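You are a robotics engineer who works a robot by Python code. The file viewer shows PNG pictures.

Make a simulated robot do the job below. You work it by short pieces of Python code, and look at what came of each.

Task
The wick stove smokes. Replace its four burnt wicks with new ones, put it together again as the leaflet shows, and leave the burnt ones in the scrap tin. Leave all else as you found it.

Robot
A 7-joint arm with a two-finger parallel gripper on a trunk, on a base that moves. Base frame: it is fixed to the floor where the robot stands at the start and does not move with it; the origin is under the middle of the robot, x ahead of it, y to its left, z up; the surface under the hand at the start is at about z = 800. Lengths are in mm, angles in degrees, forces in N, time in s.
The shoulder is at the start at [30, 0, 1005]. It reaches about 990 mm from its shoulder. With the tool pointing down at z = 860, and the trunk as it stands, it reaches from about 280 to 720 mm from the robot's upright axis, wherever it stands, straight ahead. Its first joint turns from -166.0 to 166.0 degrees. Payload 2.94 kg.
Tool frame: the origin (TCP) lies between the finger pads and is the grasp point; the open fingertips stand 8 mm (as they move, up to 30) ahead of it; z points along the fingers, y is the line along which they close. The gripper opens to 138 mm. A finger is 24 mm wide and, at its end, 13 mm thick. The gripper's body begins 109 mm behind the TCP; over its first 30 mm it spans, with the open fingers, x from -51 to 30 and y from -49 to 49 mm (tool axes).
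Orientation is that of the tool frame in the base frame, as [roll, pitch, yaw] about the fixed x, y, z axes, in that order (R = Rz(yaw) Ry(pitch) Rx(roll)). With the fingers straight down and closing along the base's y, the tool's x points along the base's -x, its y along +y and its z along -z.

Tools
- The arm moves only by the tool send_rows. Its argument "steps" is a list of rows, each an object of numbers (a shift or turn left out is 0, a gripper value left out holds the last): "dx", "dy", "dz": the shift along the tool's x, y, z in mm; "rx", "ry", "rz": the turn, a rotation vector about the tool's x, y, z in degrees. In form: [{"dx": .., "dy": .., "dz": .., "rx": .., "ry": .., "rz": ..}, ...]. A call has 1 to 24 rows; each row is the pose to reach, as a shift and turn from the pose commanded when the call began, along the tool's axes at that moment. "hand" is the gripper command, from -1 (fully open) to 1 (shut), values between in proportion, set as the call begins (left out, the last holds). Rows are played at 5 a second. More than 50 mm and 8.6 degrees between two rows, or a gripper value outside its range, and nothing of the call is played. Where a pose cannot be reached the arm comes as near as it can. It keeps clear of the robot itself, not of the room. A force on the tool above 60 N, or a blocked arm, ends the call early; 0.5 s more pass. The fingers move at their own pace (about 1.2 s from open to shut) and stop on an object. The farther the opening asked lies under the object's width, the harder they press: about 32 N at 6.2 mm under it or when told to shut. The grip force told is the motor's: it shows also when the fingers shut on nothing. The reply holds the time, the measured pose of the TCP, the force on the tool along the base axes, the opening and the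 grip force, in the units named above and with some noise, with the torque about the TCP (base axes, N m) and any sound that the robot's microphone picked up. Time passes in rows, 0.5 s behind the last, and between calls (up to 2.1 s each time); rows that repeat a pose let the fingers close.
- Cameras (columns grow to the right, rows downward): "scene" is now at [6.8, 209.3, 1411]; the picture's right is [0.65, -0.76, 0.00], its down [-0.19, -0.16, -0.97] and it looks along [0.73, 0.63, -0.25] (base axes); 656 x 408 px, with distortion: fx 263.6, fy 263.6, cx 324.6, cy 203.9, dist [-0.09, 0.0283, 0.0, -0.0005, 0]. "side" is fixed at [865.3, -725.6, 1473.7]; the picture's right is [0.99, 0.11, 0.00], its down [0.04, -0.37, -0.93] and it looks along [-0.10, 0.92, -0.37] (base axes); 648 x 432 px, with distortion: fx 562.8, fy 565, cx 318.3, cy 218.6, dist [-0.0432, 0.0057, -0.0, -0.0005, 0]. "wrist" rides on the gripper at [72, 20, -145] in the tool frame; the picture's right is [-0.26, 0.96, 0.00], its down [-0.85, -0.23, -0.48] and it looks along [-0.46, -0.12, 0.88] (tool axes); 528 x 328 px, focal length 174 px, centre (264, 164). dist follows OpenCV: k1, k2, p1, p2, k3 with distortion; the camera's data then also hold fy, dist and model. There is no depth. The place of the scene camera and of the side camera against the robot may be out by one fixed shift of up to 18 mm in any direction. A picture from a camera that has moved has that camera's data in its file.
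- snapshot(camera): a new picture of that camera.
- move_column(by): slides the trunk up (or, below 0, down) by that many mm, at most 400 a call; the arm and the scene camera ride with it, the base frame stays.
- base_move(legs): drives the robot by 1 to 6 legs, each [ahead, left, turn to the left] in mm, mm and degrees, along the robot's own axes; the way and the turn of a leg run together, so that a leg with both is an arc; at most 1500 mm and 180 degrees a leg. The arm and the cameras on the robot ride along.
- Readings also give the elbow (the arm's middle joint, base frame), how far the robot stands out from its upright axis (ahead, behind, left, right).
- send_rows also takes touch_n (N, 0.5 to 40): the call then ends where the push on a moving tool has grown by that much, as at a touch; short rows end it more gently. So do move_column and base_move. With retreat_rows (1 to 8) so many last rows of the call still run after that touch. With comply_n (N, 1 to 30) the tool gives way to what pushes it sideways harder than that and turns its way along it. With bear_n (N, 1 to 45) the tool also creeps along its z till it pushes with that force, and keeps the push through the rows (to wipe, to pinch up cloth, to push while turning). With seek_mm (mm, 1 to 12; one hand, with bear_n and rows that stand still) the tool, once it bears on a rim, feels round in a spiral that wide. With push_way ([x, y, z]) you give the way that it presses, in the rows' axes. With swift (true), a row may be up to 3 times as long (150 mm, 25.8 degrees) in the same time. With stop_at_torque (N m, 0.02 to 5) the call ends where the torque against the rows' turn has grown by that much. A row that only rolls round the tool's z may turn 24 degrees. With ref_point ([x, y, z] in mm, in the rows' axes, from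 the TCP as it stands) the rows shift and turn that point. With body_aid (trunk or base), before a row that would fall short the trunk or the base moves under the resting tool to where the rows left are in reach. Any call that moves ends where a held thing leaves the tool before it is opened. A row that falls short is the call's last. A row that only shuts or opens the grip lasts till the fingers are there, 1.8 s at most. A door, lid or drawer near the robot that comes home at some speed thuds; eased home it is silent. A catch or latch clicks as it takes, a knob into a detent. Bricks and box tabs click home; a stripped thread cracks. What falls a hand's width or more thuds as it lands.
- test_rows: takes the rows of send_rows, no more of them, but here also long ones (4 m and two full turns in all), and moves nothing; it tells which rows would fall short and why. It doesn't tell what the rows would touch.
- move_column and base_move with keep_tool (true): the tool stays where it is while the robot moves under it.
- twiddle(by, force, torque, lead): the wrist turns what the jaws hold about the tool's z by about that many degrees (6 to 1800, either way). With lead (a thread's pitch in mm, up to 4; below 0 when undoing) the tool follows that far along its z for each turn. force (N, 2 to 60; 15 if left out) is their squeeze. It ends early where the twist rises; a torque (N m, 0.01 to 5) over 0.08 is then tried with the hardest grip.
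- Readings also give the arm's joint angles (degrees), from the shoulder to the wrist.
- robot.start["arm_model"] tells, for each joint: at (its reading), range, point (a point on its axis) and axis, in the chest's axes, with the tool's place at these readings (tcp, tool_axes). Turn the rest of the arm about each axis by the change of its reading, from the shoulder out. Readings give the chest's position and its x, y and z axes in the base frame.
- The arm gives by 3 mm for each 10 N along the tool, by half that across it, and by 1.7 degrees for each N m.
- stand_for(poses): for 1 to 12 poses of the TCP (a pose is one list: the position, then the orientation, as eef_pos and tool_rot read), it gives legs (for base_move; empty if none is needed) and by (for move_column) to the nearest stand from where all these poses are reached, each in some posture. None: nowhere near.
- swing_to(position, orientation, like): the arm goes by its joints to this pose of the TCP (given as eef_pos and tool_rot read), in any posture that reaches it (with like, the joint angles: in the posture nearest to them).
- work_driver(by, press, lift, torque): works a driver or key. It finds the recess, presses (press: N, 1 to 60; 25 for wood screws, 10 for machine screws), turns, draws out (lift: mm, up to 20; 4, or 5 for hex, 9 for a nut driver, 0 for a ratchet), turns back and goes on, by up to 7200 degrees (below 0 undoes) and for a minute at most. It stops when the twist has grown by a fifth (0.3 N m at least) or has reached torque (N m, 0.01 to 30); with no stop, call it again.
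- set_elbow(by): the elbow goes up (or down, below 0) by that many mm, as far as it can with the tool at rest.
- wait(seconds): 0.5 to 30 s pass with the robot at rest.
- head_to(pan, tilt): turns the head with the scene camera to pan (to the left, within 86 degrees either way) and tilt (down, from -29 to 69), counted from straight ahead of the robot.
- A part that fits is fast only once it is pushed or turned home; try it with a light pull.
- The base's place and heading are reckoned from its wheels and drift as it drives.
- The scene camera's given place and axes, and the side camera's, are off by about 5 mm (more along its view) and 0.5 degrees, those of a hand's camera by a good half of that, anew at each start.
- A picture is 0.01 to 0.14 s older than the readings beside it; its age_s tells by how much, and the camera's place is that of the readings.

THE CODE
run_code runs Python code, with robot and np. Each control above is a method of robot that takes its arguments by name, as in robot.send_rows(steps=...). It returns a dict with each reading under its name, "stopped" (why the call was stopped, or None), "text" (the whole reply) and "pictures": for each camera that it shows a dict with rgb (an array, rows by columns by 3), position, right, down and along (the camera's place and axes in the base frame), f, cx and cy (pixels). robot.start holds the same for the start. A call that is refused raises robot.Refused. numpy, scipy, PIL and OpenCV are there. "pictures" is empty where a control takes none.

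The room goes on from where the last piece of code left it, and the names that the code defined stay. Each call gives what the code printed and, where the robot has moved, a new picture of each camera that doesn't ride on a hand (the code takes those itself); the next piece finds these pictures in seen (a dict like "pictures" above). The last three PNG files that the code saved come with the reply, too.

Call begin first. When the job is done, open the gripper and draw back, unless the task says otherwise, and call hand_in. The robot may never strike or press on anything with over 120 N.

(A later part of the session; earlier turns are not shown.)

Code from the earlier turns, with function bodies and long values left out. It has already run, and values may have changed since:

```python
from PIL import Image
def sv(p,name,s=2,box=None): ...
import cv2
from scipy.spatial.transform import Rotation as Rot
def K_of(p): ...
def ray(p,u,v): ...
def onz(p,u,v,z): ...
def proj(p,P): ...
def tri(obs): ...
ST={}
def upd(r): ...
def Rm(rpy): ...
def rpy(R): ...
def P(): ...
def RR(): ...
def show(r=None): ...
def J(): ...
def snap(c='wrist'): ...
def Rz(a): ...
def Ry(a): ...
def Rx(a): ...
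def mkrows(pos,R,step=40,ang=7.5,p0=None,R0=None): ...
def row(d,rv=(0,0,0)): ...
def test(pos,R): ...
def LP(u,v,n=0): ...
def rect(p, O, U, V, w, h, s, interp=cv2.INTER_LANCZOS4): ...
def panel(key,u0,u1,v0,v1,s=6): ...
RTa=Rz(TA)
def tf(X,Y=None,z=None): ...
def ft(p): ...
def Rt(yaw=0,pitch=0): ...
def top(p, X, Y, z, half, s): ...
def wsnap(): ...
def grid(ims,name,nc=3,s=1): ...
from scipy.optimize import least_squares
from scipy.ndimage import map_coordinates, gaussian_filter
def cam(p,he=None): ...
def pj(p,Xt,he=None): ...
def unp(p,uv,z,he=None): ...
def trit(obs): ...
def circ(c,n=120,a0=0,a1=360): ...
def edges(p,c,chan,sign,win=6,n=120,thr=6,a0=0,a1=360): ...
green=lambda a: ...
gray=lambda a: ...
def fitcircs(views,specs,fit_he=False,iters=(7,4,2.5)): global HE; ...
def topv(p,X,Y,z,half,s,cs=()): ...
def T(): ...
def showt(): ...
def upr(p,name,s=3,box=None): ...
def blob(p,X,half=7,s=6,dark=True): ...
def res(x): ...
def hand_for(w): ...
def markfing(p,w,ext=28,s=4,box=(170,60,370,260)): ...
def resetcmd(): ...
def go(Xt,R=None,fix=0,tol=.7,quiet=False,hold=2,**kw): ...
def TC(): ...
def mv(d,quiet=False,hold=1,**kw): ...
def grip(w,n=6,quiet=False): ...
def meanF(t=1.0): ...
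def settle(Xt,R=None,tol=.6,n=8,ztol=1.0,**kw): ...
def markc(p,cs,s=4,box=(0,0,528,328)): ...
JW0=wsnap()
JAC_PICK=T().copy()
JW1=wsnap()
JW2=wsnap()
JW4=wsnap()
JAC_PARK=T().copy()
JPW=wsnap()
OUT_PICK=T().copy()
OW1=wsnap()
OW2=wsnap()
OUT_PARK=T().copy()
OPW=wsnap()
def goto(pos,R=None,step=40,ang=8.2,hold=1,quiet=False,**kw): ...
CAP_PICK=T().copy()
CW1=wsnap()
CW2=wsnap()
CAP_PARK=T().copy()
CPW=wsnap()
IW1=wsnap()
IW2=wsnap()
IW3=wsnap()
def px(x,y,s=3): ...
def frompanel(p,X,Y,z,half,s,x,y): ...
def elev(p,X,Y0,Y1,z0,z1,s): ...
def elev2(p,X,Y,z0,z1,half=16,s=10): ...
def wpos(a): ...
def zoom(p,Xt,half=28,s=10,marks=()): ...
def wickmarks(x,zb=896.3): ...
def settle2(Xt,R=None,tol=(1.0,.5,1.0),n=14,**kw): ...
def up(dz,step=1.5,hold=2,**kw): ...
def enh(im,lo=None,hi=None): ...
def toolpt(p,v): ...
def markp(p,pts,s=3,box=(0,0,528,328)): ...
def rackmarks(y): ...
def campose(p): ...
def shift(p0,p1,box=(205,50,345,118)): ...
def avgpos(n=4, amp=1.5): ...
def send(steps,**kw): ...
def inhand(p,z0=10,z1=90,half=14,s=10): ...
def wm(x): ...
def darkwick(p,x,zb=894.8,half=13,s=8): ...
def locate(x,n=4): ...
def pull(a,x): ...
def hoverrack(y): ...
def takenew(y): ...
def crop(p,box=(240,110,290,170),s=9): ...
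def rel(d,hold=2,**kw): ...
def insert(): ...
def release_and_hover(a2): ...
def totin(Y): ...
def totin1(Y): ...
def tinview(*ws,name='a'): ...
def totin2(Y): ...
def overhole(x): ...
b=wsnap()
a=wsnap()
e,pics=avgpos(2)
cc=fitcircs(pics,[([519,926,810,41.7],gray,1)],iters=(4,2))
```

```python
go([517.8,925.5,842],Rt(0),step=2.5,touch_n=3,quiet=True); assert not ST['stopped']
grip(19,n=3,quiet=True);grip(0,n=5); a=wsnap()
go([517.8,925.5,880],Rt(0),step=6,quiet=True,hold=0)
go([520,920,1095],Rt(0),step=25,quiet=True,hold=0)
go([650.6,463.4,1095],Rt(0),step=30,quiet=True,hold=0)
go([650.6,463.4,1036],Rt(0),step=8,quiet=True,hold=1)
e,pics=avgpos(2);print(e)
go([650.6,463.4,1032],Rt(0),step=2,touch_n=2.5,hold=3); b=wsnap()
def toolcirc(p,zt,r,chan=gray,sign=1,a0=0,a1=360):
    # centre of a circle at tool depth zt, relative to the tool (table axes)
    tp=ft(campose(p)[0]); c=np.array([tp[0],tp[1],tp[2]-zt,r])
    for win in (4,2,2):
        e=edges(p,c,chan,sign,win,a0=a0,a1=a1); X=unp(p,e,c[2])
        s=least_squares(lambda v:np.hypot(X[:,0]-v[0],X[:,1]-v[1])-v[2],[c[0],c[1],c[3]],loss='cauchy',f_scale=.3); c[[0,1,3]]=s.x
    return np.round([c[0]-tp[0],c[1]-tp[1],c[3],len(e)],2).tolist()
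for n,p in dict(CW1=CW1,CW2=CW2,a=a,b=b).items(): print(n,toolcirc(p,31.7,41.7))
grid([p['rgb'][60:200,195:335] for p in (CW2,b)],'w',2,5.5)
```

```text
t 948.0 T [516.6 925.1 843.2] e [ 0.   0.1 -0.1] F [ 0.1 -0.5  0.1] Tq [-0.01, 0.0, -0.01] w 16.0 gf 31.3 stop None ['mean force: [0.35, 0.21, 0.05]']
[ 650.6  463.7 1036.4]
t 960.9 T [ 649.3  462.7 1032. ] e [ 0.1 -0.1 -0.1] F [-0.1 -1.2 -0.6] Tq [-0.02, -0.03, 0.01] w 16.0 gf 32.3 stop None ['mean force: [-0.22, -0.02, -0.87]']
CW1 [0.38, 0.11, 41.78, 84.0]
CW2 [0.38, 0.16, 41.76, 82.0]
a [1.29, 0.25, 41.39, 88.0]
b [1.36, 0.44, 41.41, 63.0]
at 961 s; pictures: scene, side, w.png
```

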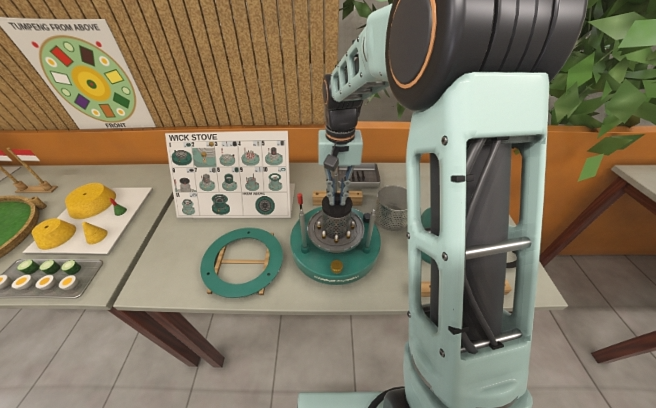

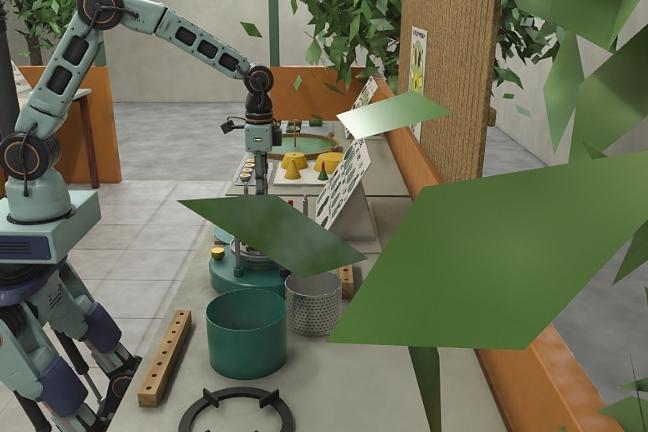

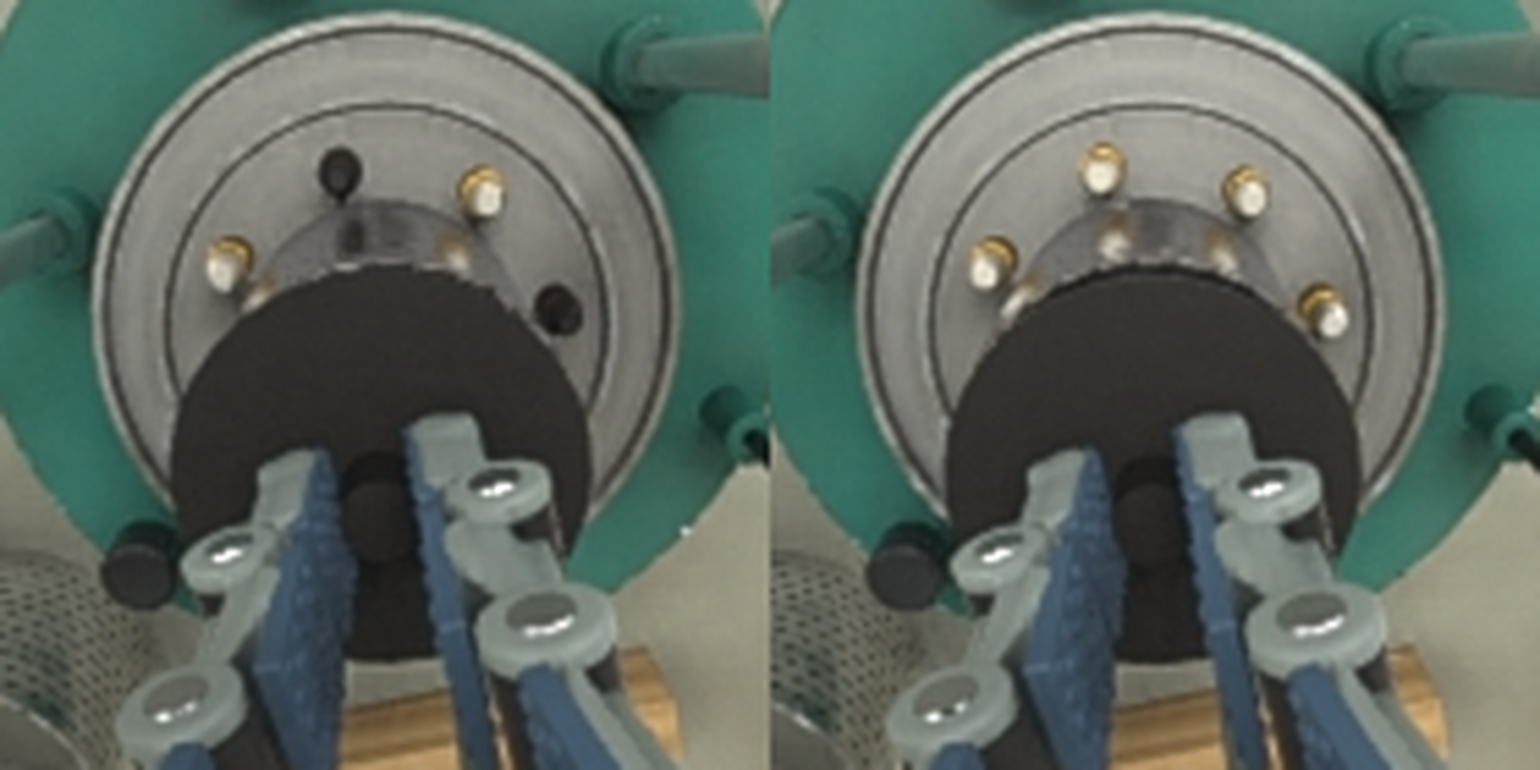

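```python
go([649.2,463.1,1029],Rt(0),step=1.5,touch_n=2.5,hold=1)
up(-15,.7,hold=1,comply_n=1,touch_n=3)
print(meanF(1)); b=wsnap()
grid([p['rgb'][60:200,195:335] for p in (CW1,b)],'w',2,5.5)
```

```text
t 961.9 T [ 649.4  464.  1027.8] e [ 0.1 -0.1 -0.1] F [-0.1  0.7 -0.4] Tq [0.01, 0.02, -0.01] w 16.0 gf 32.0 stop None []
t 965.8 T [ 650.2  463.4 1018.8] e [ 0.  -0.1 -0.1] F [ 0.3 -0.2  0.6] Tq [-0.03, 0.02, -0.03] w 16.0 gf 32.0 stop stopped in row 18: the force on the tool changed by as much as was asked; the commanded pose now lies on the row's line, as far along as the tool got ["stopped in row 18: the force on the tool changed by as much as was asked; the commanded pose now lies on the row's line, as far along as the tool got"]
[-0.2 -0.1  0.2]
at 967 s; pictures: scene, side, w.png
```

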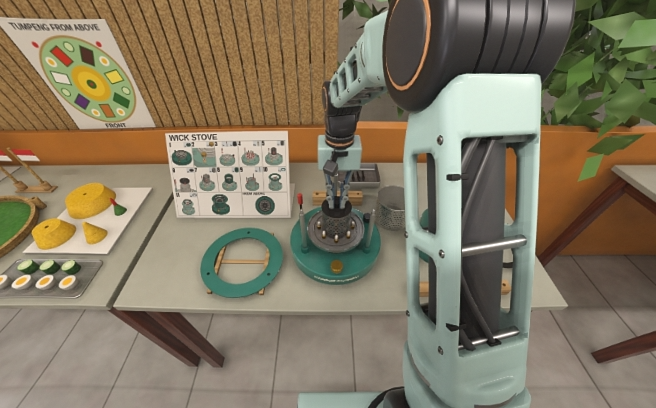

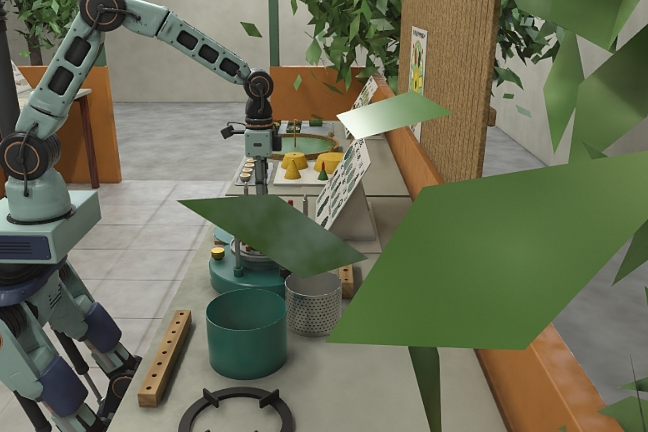

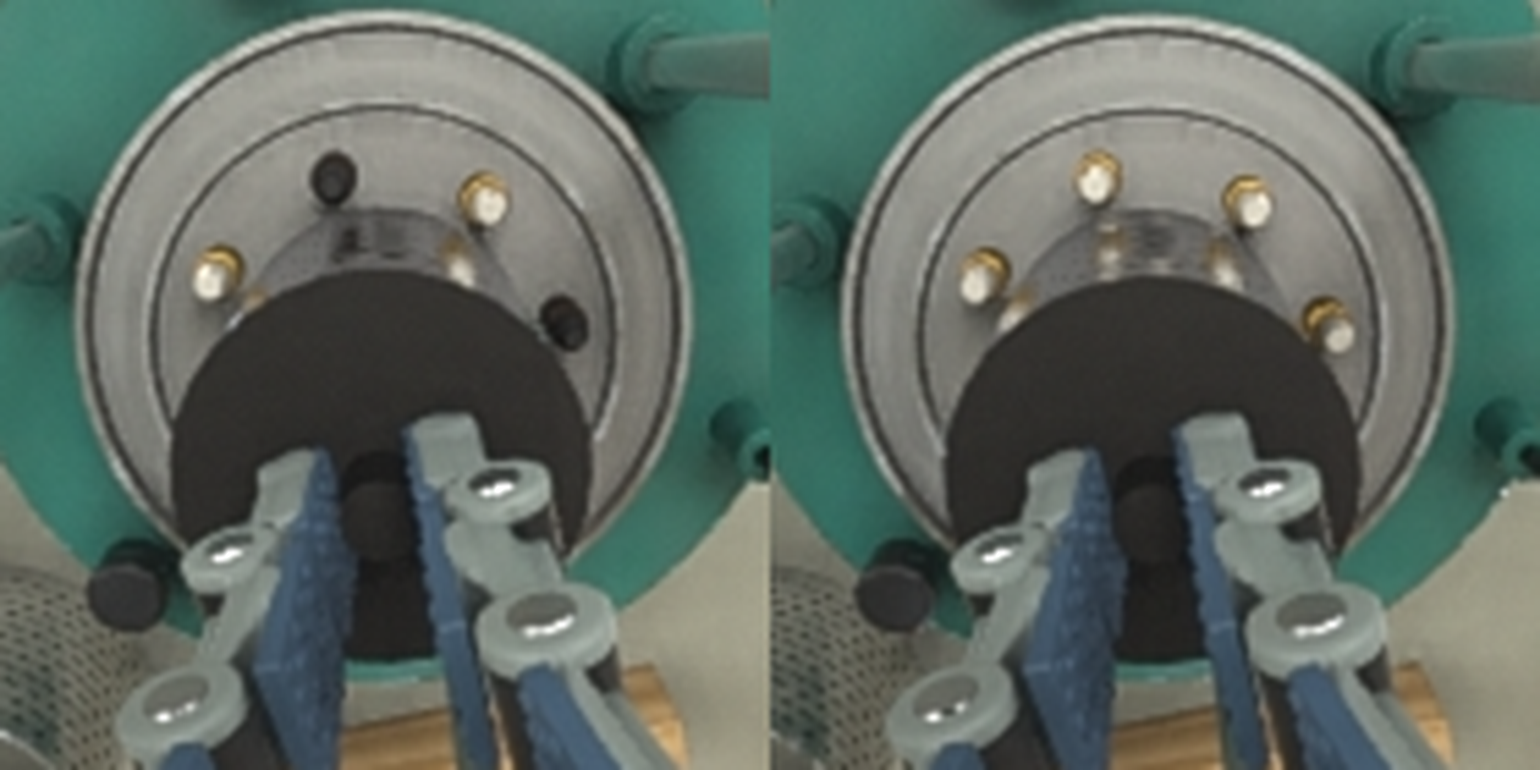

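```python
grip(32,n=4,quiet=True)
up(30,4,hold=0,touch_n=3)
go([650,463.5,1080],Rt(0),step=15,quiet=True,hold=0,hand=-1.)
A=[]
for X,Y,z,yaw in [(590,463,1070,0),(700,490,1070,0),(640,400,1070,40),(720,330,1070,0)]:
    go([X,Y,z],Rt(yaw),quiet=True,hold=3); A.append(wsnap())
print(fitcircs(A,[([650.4,463.6,985.9,41.7],gray,1)],iters=(3,2)))
print(OUT_PICK,OUT_PARK,ft(campose(OW1)[0]),ft(campose(OPW)[0]))
go([776.4,257.8,1060],Rt(0),step=25,quiet=True,hold=0)
go([776.4,257.8,930],Rt(0),step=15,quiet=True)
e,pics=avgpos(2);print(e)
print([toolcirc(p,e[2]-899,61.2,gray,0) for p in pics])
grid([zoom(A[0],[651,463.5,970],60,6),zoom(pics[-1],[776.4,257.8,890],90,4,[[776.4,257.8,899,61.2]])],'a',2)
```

```text
t 970.1 T [ 650.2  464.2 1049.9] e [ 0.  -0.1 -0.1] F [-0.3  0.   0. ] Tq [-0.01, 0.02, 0.0] w 32.1 gf 0.1 stop None []
med res 0.42 402
[array([651.1, 463.9, 985. ,  42.3])]
[650.5 464.2 985.8] [775.9 258.5 891.7] [649.  463.1 986.3] [776.9 257.1 893.1]
[775.9 257.3 929.4]
[[1.92, -0.09, 61.8, 59.0], [1.22, 0.12, 61.22, 60.0]]
at 983 s; pictures: scene, side, a.png
```

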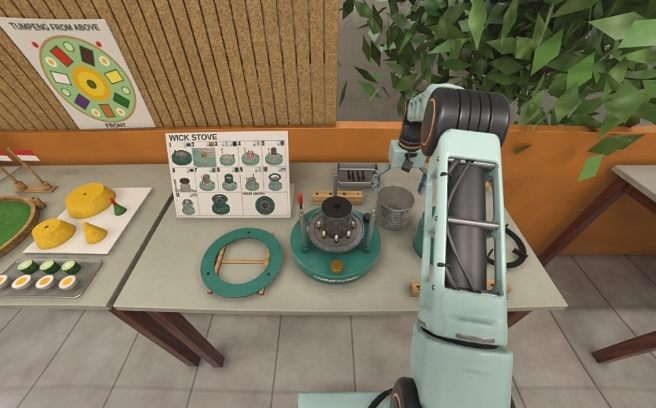

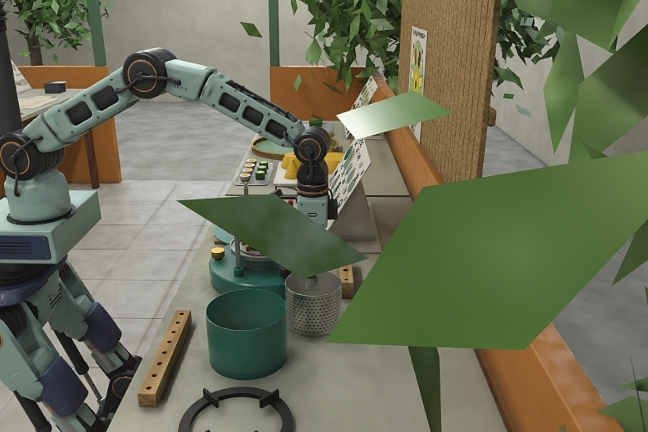

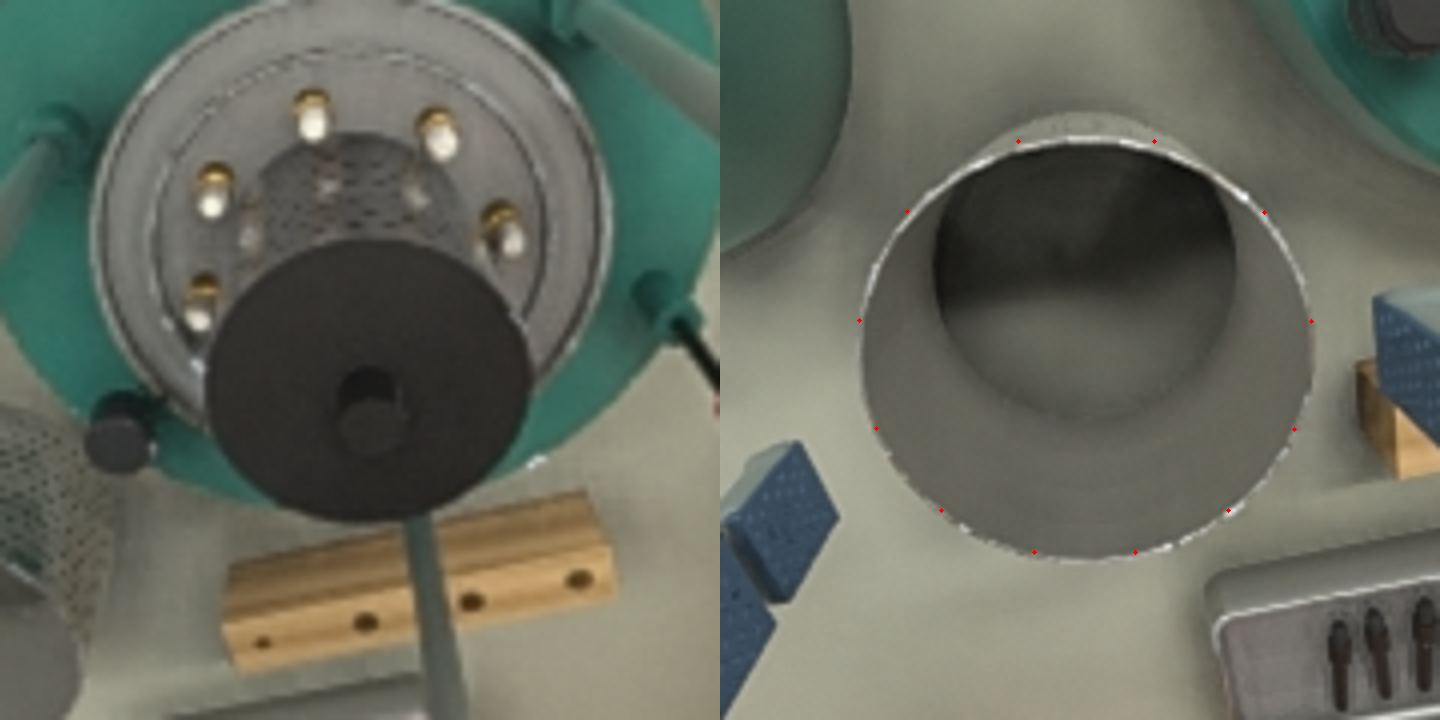

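```python
go([777,257.4,892],Rt(0),step=3,touch_n=3,quiet=True); assert not ST['stopped']
grip(127,n=3,quiet=True);grip(112,n=5); a=wsnap()
go([777,257.4,940],Rt(0),step=6,touch_n=4,quiet=True,hold=0)
go([760,258,1040],Rt(0),step=20,quiet=True,hold=0)
go([700,262,1148],Rt(0),step=20,quiet=True,hold=0)
go([650.5,463.6,1148],Rt(0),step=22,quiet=True,hold=0)
go([650.5,463.6,1110],Rt(0),step=10,quiet=True,hold=1); b=wsnap()
for n,p in dict(OW1=OW1,OW2=OW2,a=a,b=b).items(): print(n,toolcirc(p,-7,61.2,gray,0))
grid([p['rgb'][40:230,170:360] for p in (OW1,OW2,a,b)],'w',2,3.5)
```

```text
t 988.9 T [777.2 257.5 892.1] e [-0.1  0.  -0.1] F [ 0.2 -0.3  0.5] Tq [0.03, 0.05, 0.02] w 122.5 gf 30.4 stop None ['mean force: [-0.08, 0.15, 0.36]']
OW1 [1.24, -0.1, 61.5, 75.0]
OW2 [2.12, -0.28, 62.3, 71.0]
a [0.83, -0.13, 61.53, 74.0]
b [0.5, 0.02, 61.24, 68.0]
at 998 s; pictures: scene, side, w.png
```

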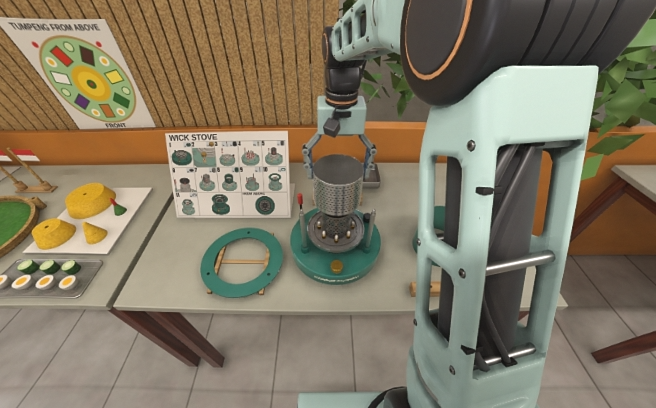

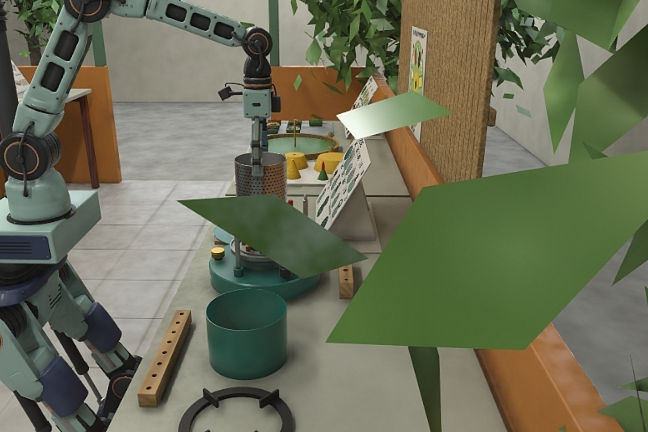

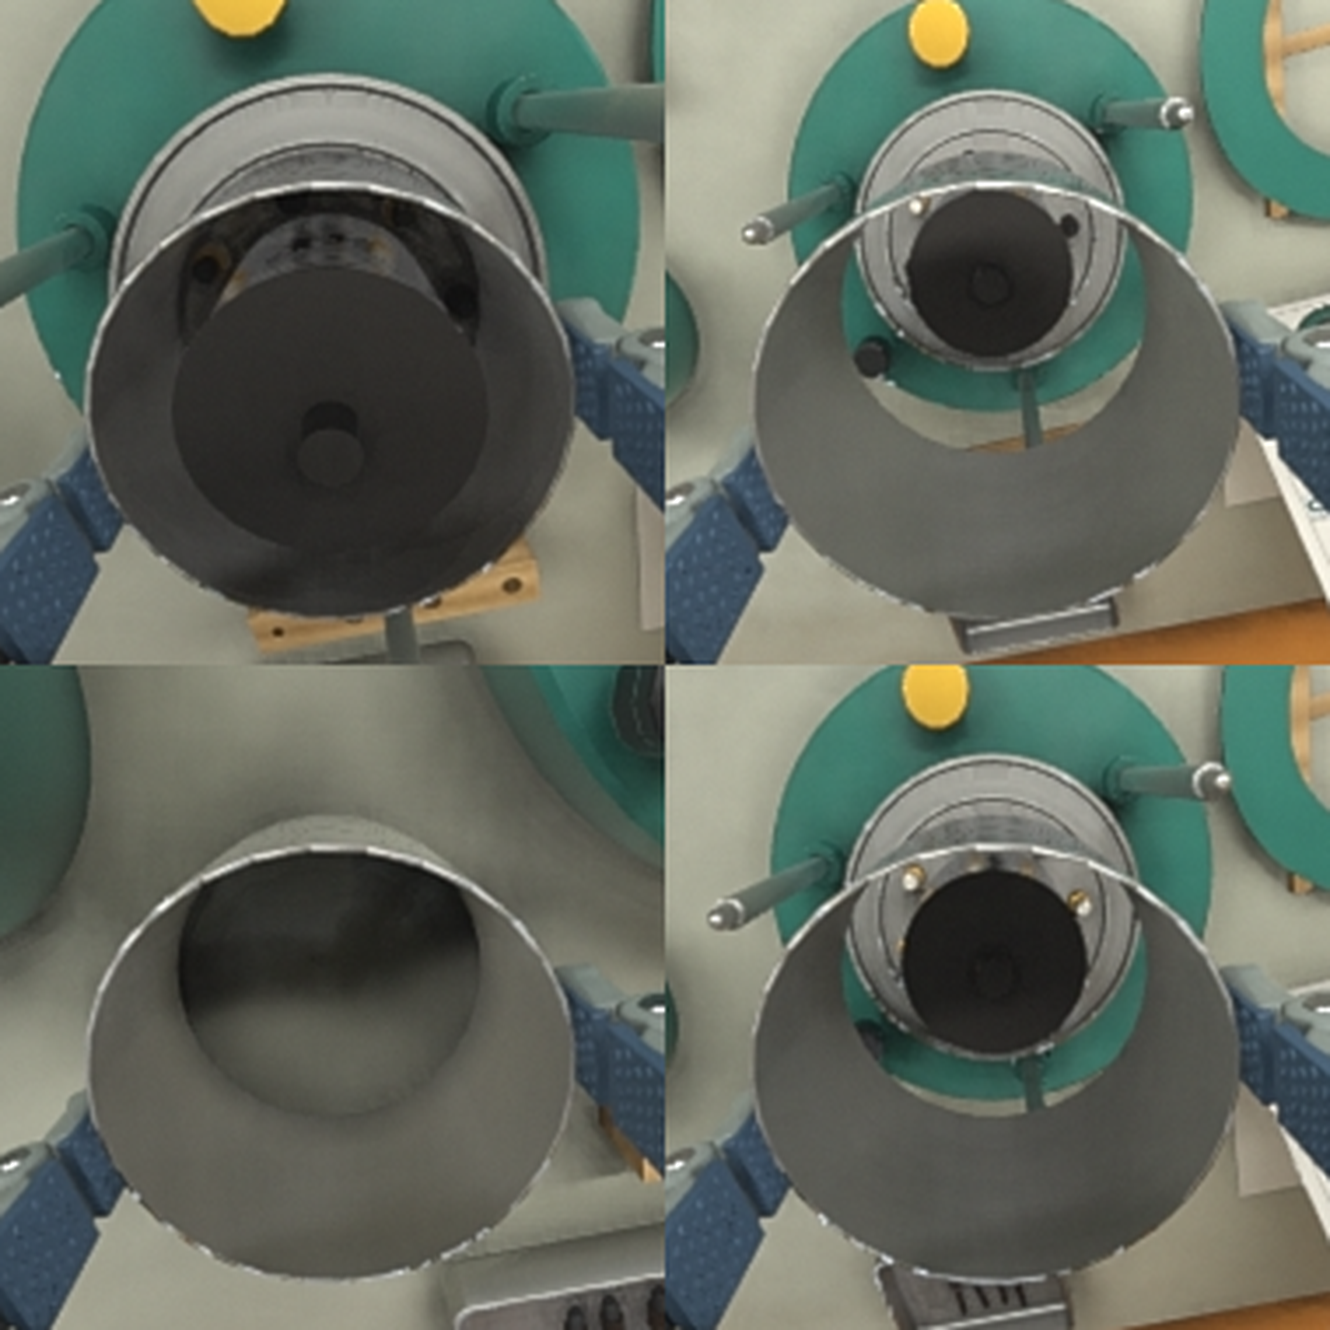

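```python
go([650.4,463.6,1030],Rt(0),step=4,touch_n=2.5,quiet=True); assert not ST['stopped']
e,pics=avgpos(2);print(e)
go([650.4,463.6,997],Rt(0),step=1.6,touch_n=2.5); a=wsnap()
if not ST['stopped']:
    up(-15,.8,hold=1,comply_n=1,touch_n=3)
print(meanF(1)); b=wsnap()
grid([p['rgb'][40:230,170:360] for p in (OW1,b)],'w',2,4)
```

```text
[ 650.   462.3 1030.2]
t 1010.2 T [650.6 464.9 997.4] e [-0.5  0.1 -0.6] F [-0.3  0.5 -2.3] Tq [-0.01, 0.0, -0.02] w 122.5 gf 29.9 stop None ['mean force: [0.09, -0.31, -1.45]']
t 1014.0 T [650.6 462.9 986.4] e [-0.4  0.  -0.5] F [-0.4  0.3  0.3] Tq [0.05, 0.01, 0.01] w 122.5 gf 29.7 stop stopped in row 17: the force on the tool changed by as much as was asked; the commanded pose now lies on the row's line, as far along as the tool got ["stopped in row 17: the force on the tool changed by as much as was asked; the commanded pose now lies on the row's line, as far along as the tool got"]
[-0.3  0.   0. ]
at 1015 s; pictures: scene, side, w.png
```

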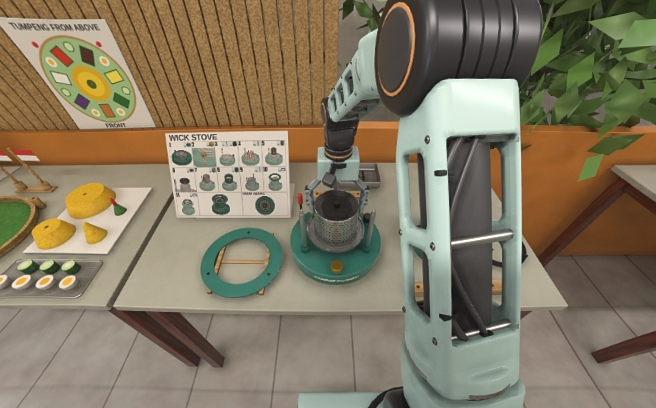

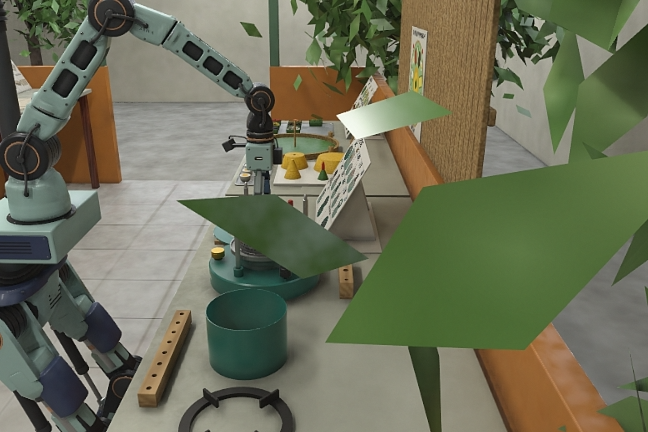

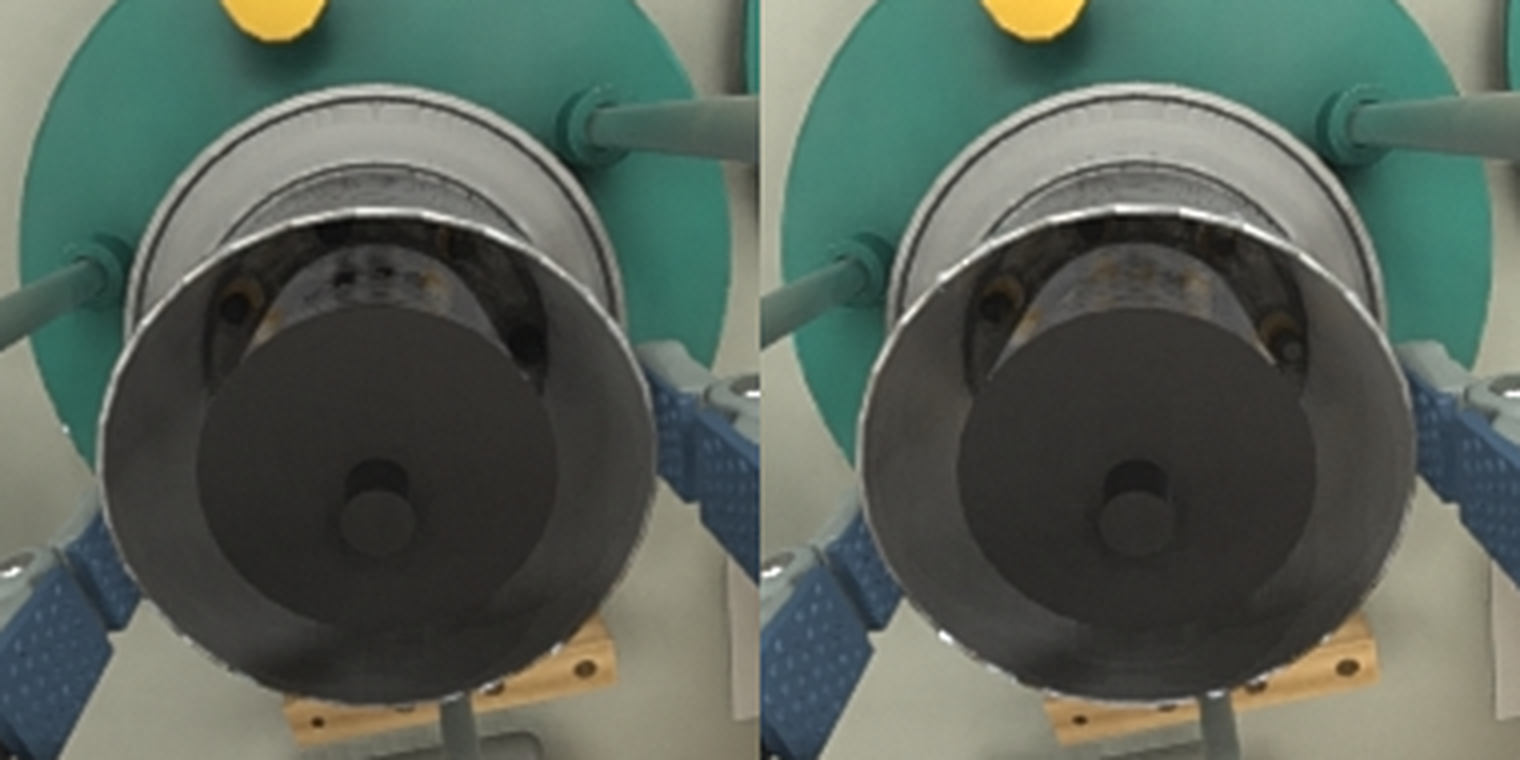

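```python
grip(138,n=4,quiet=True)
up(40,4,hold=2,touch_n=3); a=wsnap(); print(toolcirc(a,T()[2]-993,61.2,gray,0),ft(campose(a)[0]))
go([650.5,463.5,1090],Rt(0),step=20,quiet=True,hold=0)
go([600,280,1095],Rt(30),step=30,quiet=True,hold=0,hand=hand_for(14))
go([570.6,128.7,1040],Rt(90),step=25,quiet=True,hold=0)
go([570.6,128.7,945],Rt(90),step=12,quiet=True)
e,pics=avgpos(2);print(e)
print(JAC_PICK,JAC_PARK,ft(campose(JW1)[0]),ft(campose(JPW)[0]))
sv(markc(pics[-1],[[649.4,128.7,908,80]],5,(90,60,320,240)),'a',1)
```

```text
t 1018.8 T [ 649.2  464.9 1026.6] e [-0.3  0.  -0.5] F [-0.6 -0.6 -0.5] Tq [0.03, -0.0, 0.01] w 137.9 gf 0.0 stop None ['mean force: [0.0, -0.13, -0.16]']
[0.46, -0.95, 61.21, 97.0] [ 650.3  464.9 1027.1]
[570.1 127.4 946. ]
[ 572.9  464.2 1012.6] [571.1 128.  920. ] [ 572.1  464.4 1012.1] [570.2 127.1 918. ]
at 1028 s; pictures: scene, side, a.png
```

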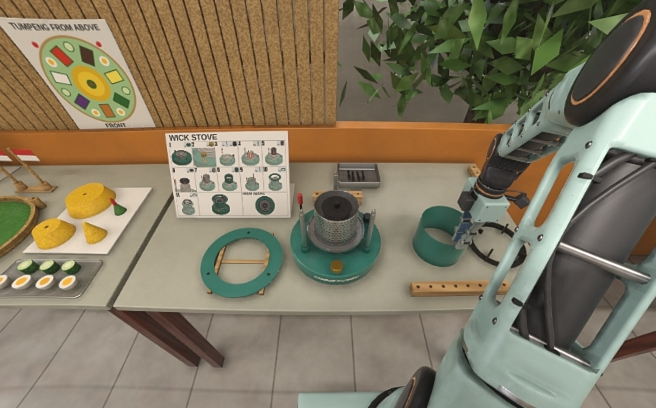

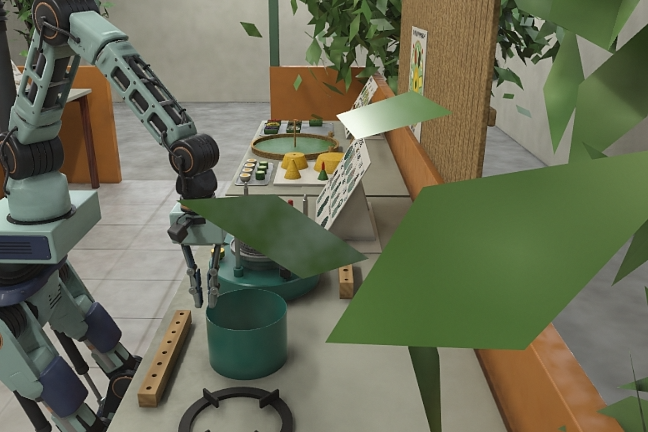

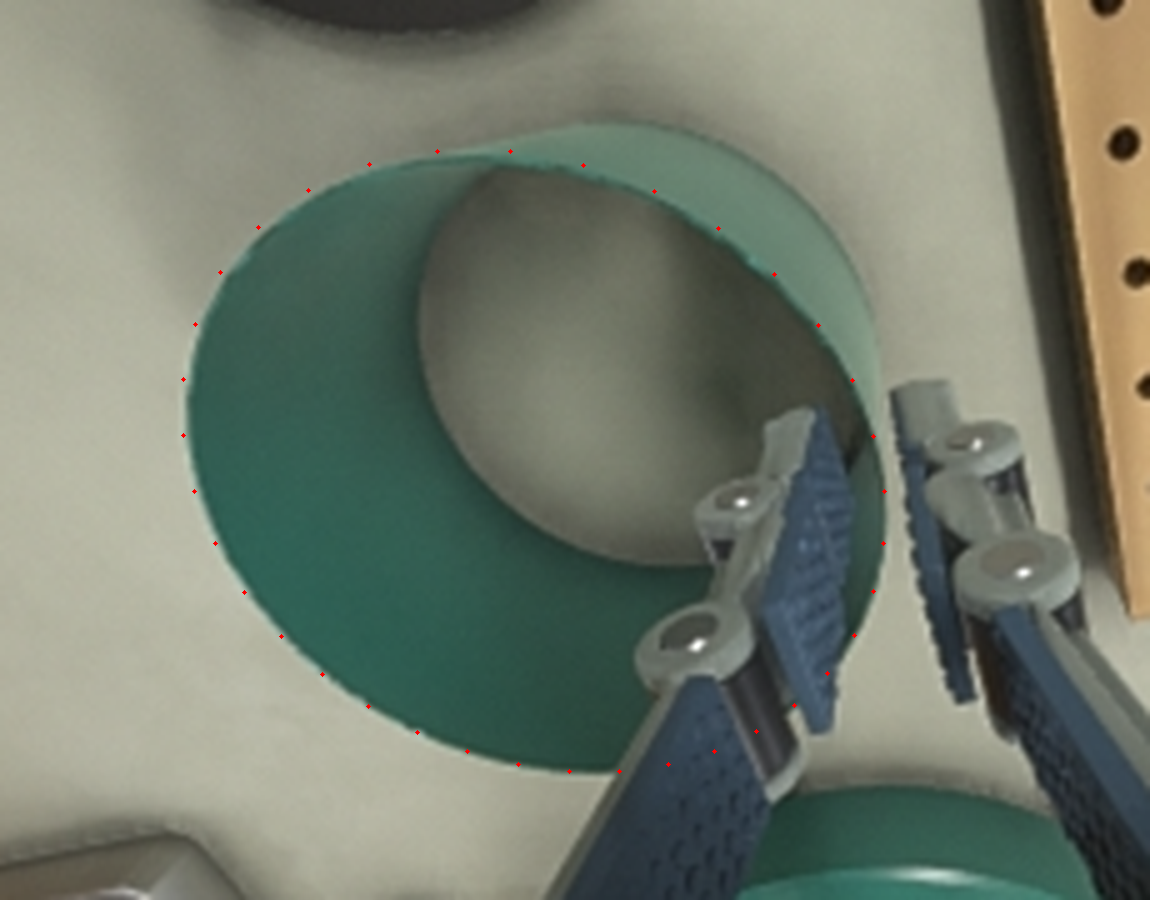

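```python
go([570.3,128.7,918.3],Rt(90),step=2.5,touch_n=3,quiet=True); assert not ST['stopped']
grip(6,n=3,quiet=True);grip(0,n=5); J0=wsnap()
go([570.3,128.7,935],Rt(90),step=2,touch_n=6,quiet=True,hold=0)
go([570.3,128.7,980],Rt(90),step=8,hold=3); J1=wsnap()
def pjt(p,V):
    tp,tR=campose(p); return pj(p,(tp+np.atleast_2d(V)@tR.T)@RTa)
def toolring(c,rv,r,dz,a):
    a=np.radians(a); V=np.stack([r*np.cos(a),r*np.sin(a),np.full(len(a),float(dz))],1)
    return V@Rot.from_rotvec([rv[0],rv[1],rv[2] if len(rv)>2 else 0],degrees=True).as_matrix().T+c
def snap_edges(p,A,chan,sign,win,thr=4):
    # A: closed-ish list of pixel points (with tangents by difference); returns point, normal, ok
    im=gaussian_filter(chan(p['rgb'].astype(float)),0.6); Tn=np.gradient(A,axis=0); N=np.stack([Tn[:,1],-Tn[:,0]],1); N/=np.linalg.norm(N,axis=1)[:,None]
    ts=np.arange(-win,win+.01,.25); E=A.copy(); ok=np.zeros(len(A),bool)
    for k,(a,nn) in enumerate(zip(A,N)):
        q=a+ts[:,None]*nn
        if q.min()<1 or q[:,0].max()>526 or q[:,1].max()>326: continue
        v=map_coordinates(im,[q[:,1],q[:,0]],order=1); g=np.abs(v[4:]-v[:-4]); i=np.argmax(g)
        if g[i]<thr or i==0 or i==len(g)-1: continue
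        lo=max(0,i-4);hi=min(len(g),i+5);ww=np.clip(g[lo:hi]-g[i]*.5,0,None); E[k]=a+nn*(ts[2:-2][lo:hi]@ww/ww.sum()); ok[k]=True
    return E,N,ok
def fitheld(p,x0,arcs,wins=(7,4,2.5),name=None,box=(80,50,330,250)):
    x=np.array(x0,float)
    for win in wins:
        D=[snap_edges(p,pjt(p,toolring(x[:3],x[3:],r,dz,a)),green,0,win) for r,dz,a in arcs]
        def res(v): return np.concatenate([((pjt(p,toolring(v[:3],v[3:],r,dz,a))-E)*N).sum(1)[ok] for (r,dz,a),(E,N,ok) in zip(arcs,D)]+[(v-x0)*.03])
        s=least_squares(res,x,loss='cauchy',f_scale=.4); x=s.x
    print('fit',np.round(x,2).tolist(),'res',np.median(np.abs(s.fun)).round(2),len(s.fun))
    sc=4; im=np.array(Image.fromarray(p['rgb']).crop(box).resize(((box[2]-box[0])*sc,(box[3]-box[1])*sc),Image.LANCZOS))
    for r,dz,a in arcs:
        for u,v in pjt(p,toolring(x[:3],x[3:],r,dz,a[::2])): cv2.circle(im,(int((u+.5-box[0])*sc),int((v+.5-box[1])*sc)),2,(255,0,0),-1)
    return x,im
JARC=[(79.7,0,np.arange(-215,-30,3.)),(78.2,107.5,np.arange(-190,-40,3.)),(79.7,107.5,np.arange(-10,60,3.))]
x0,i0=fitheld(J0,[0,-78.8,10.3,0,0],JARC); x1,i1=fitheld(J1,[0,-78.8,12,-2,0],JARC)
grid([i0,i1],'a',2,.8)
```

```text
t 1033.9 T [571.3 130.5 917.1] e [ 0.1 -0.4 89.9] F [ 0.4 -0.6  0. ] Tq [0.02, -0.05, 0.02] w 2.6 gf 29.2 stop None ['mean force: [0.37, 0.09, -0.12]']
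t 1038.0 T [570.1 130.  980.8] e [ 0.1 -0.3 90.1] F [-0.1  0.1 -1.8] Tq [0.0, 0.19, -0.03] w 2.6 gf 28.4 stop None ['mean force: [0.14, 0.01, -2.55]']
fit [-0.79, -78.97, 8.33, -0.84, 0.96] res 0.12 120
fit [-0.6, -78.75, 10.29, -1.99, 0.87] res 0.1 123
at 1038 s; pictures: scene, side, a.png
```

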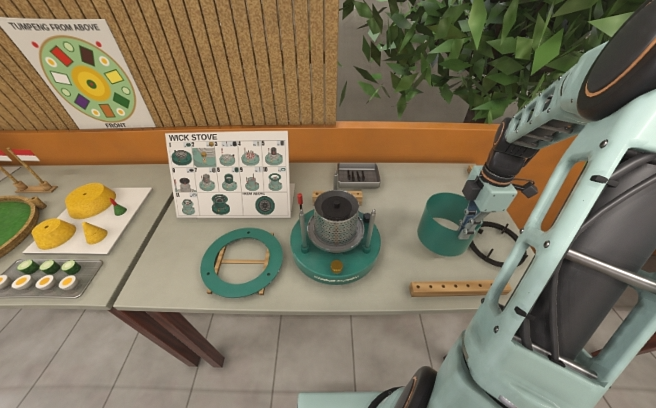

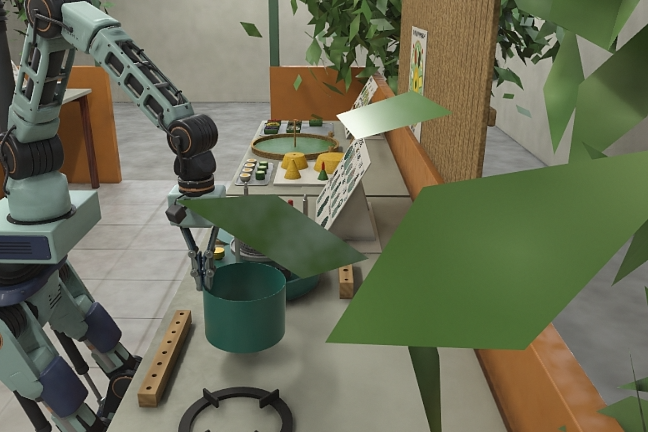

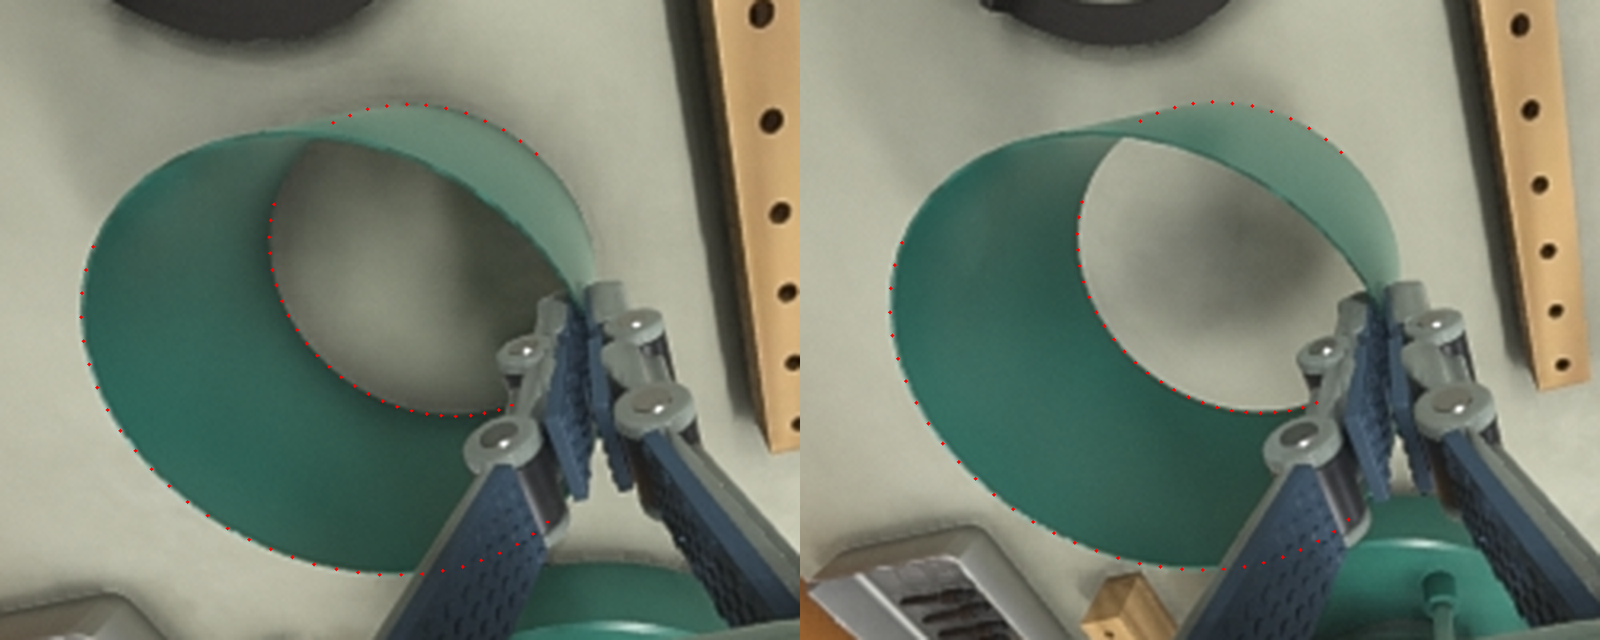

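```python
for p in (JW0,JW1,JW2,JW4): fitheld(p,[0,-78.8,10.3,-1,0],JARC)
RJ=Rt(90)@Rx(1.3)
go([570.3,128.7,1185],RJ,step=18,quiet=True,hold=0)
go([571.8,463.8,1185],RJ,step=22,quiet=True,hold=0)
go([571.8,463.8,1130],RJ,step=6,hold=3,touch_n=3); J2=wsnap()
x2,i2=fitheld(J2,[0,-78.8,10.3,-2,0],JARC); sv(i2,'a',1)
```

```text
fit [-1.46, -79.2, 10.89, -0.19, 0.16] res 0.12 73
fit [-1.79, -78.65, 10.87, -0.28, 0.12] res 0.13 74
fit [-1.92, -78.25, 12.96, -1.29, 0.37] res 0.11 76
fit [-1.66, -78.32, 12.43, -2.08, 0.13] res 0.13 116
t 1047.4 T [ 571.3  462.2 1130.9] e [-1.3  0.1 89.7] F [ 0.1 -0.5 -2.1] Tq [-0.01, 0.15, -0.02] w 2.6 gf 28.6 stop None ['mean force: [-0.08, 0.02, -2.3]']
fit [-0.59, -78.89, 10.15, -2.21, 0.96] res 0.19 122
at 1047 s; pictures: scene, side, a.png
```

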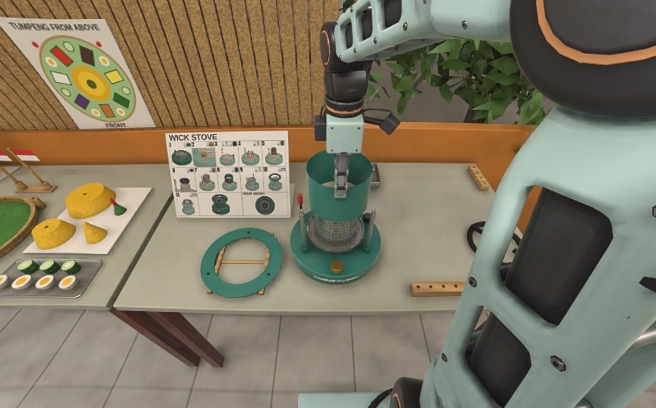

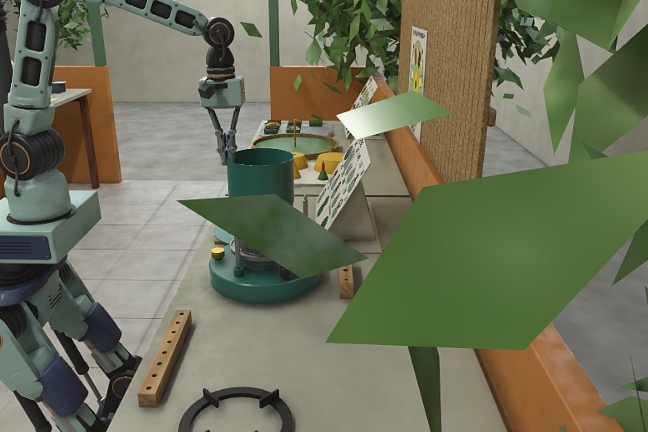

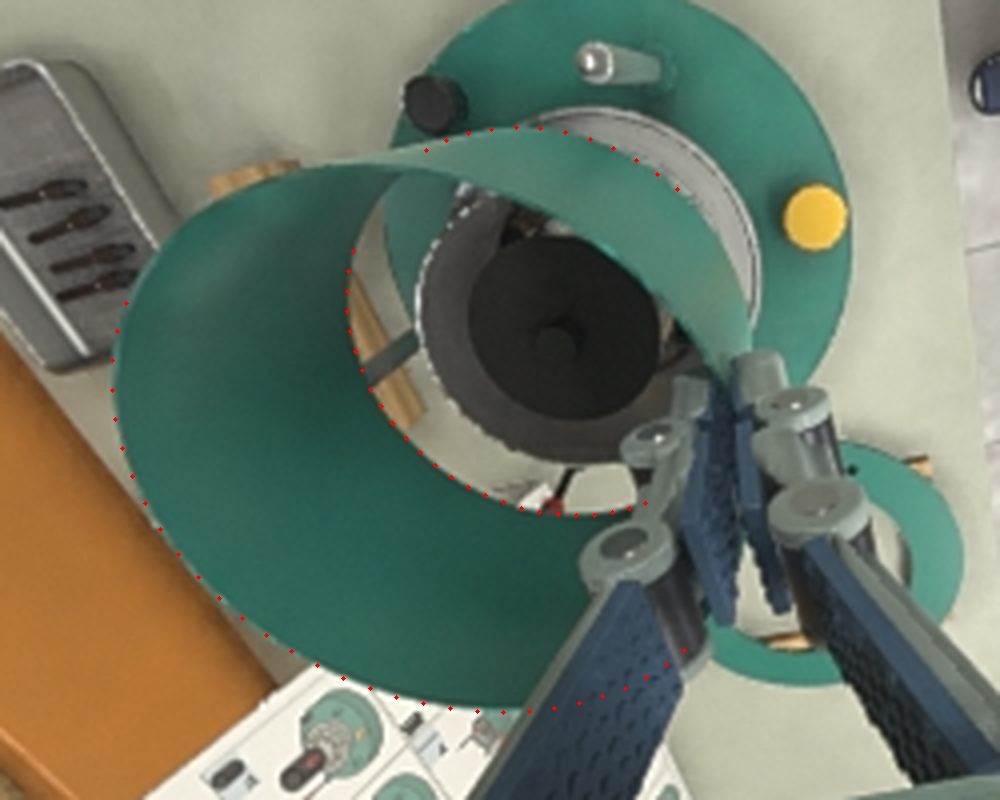

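```python
showt()
w=wsnap(); s_=snap('side'); c_=snap('scene')
sv(w,'a.png',2)
sv(s_,'b.png',2)
sv(c_,'c.png',2)
print(TC())
import inspect
```

```text
t 1047.4 T [ 571.3  462.2 1130.9] e [-1.3  0.1 89.7] F [ 0.1 -0.5 -2.1] Tq [-0.01, 0.15, -0.02] w 2.6 gf 28.6 stop None ['mean force: [-0.08, 0.02, -2.3]']
[ 571.6  463.3 1130.3]
at 1047 s; pictures: a.png.png, b.png.png, c.png.png
```

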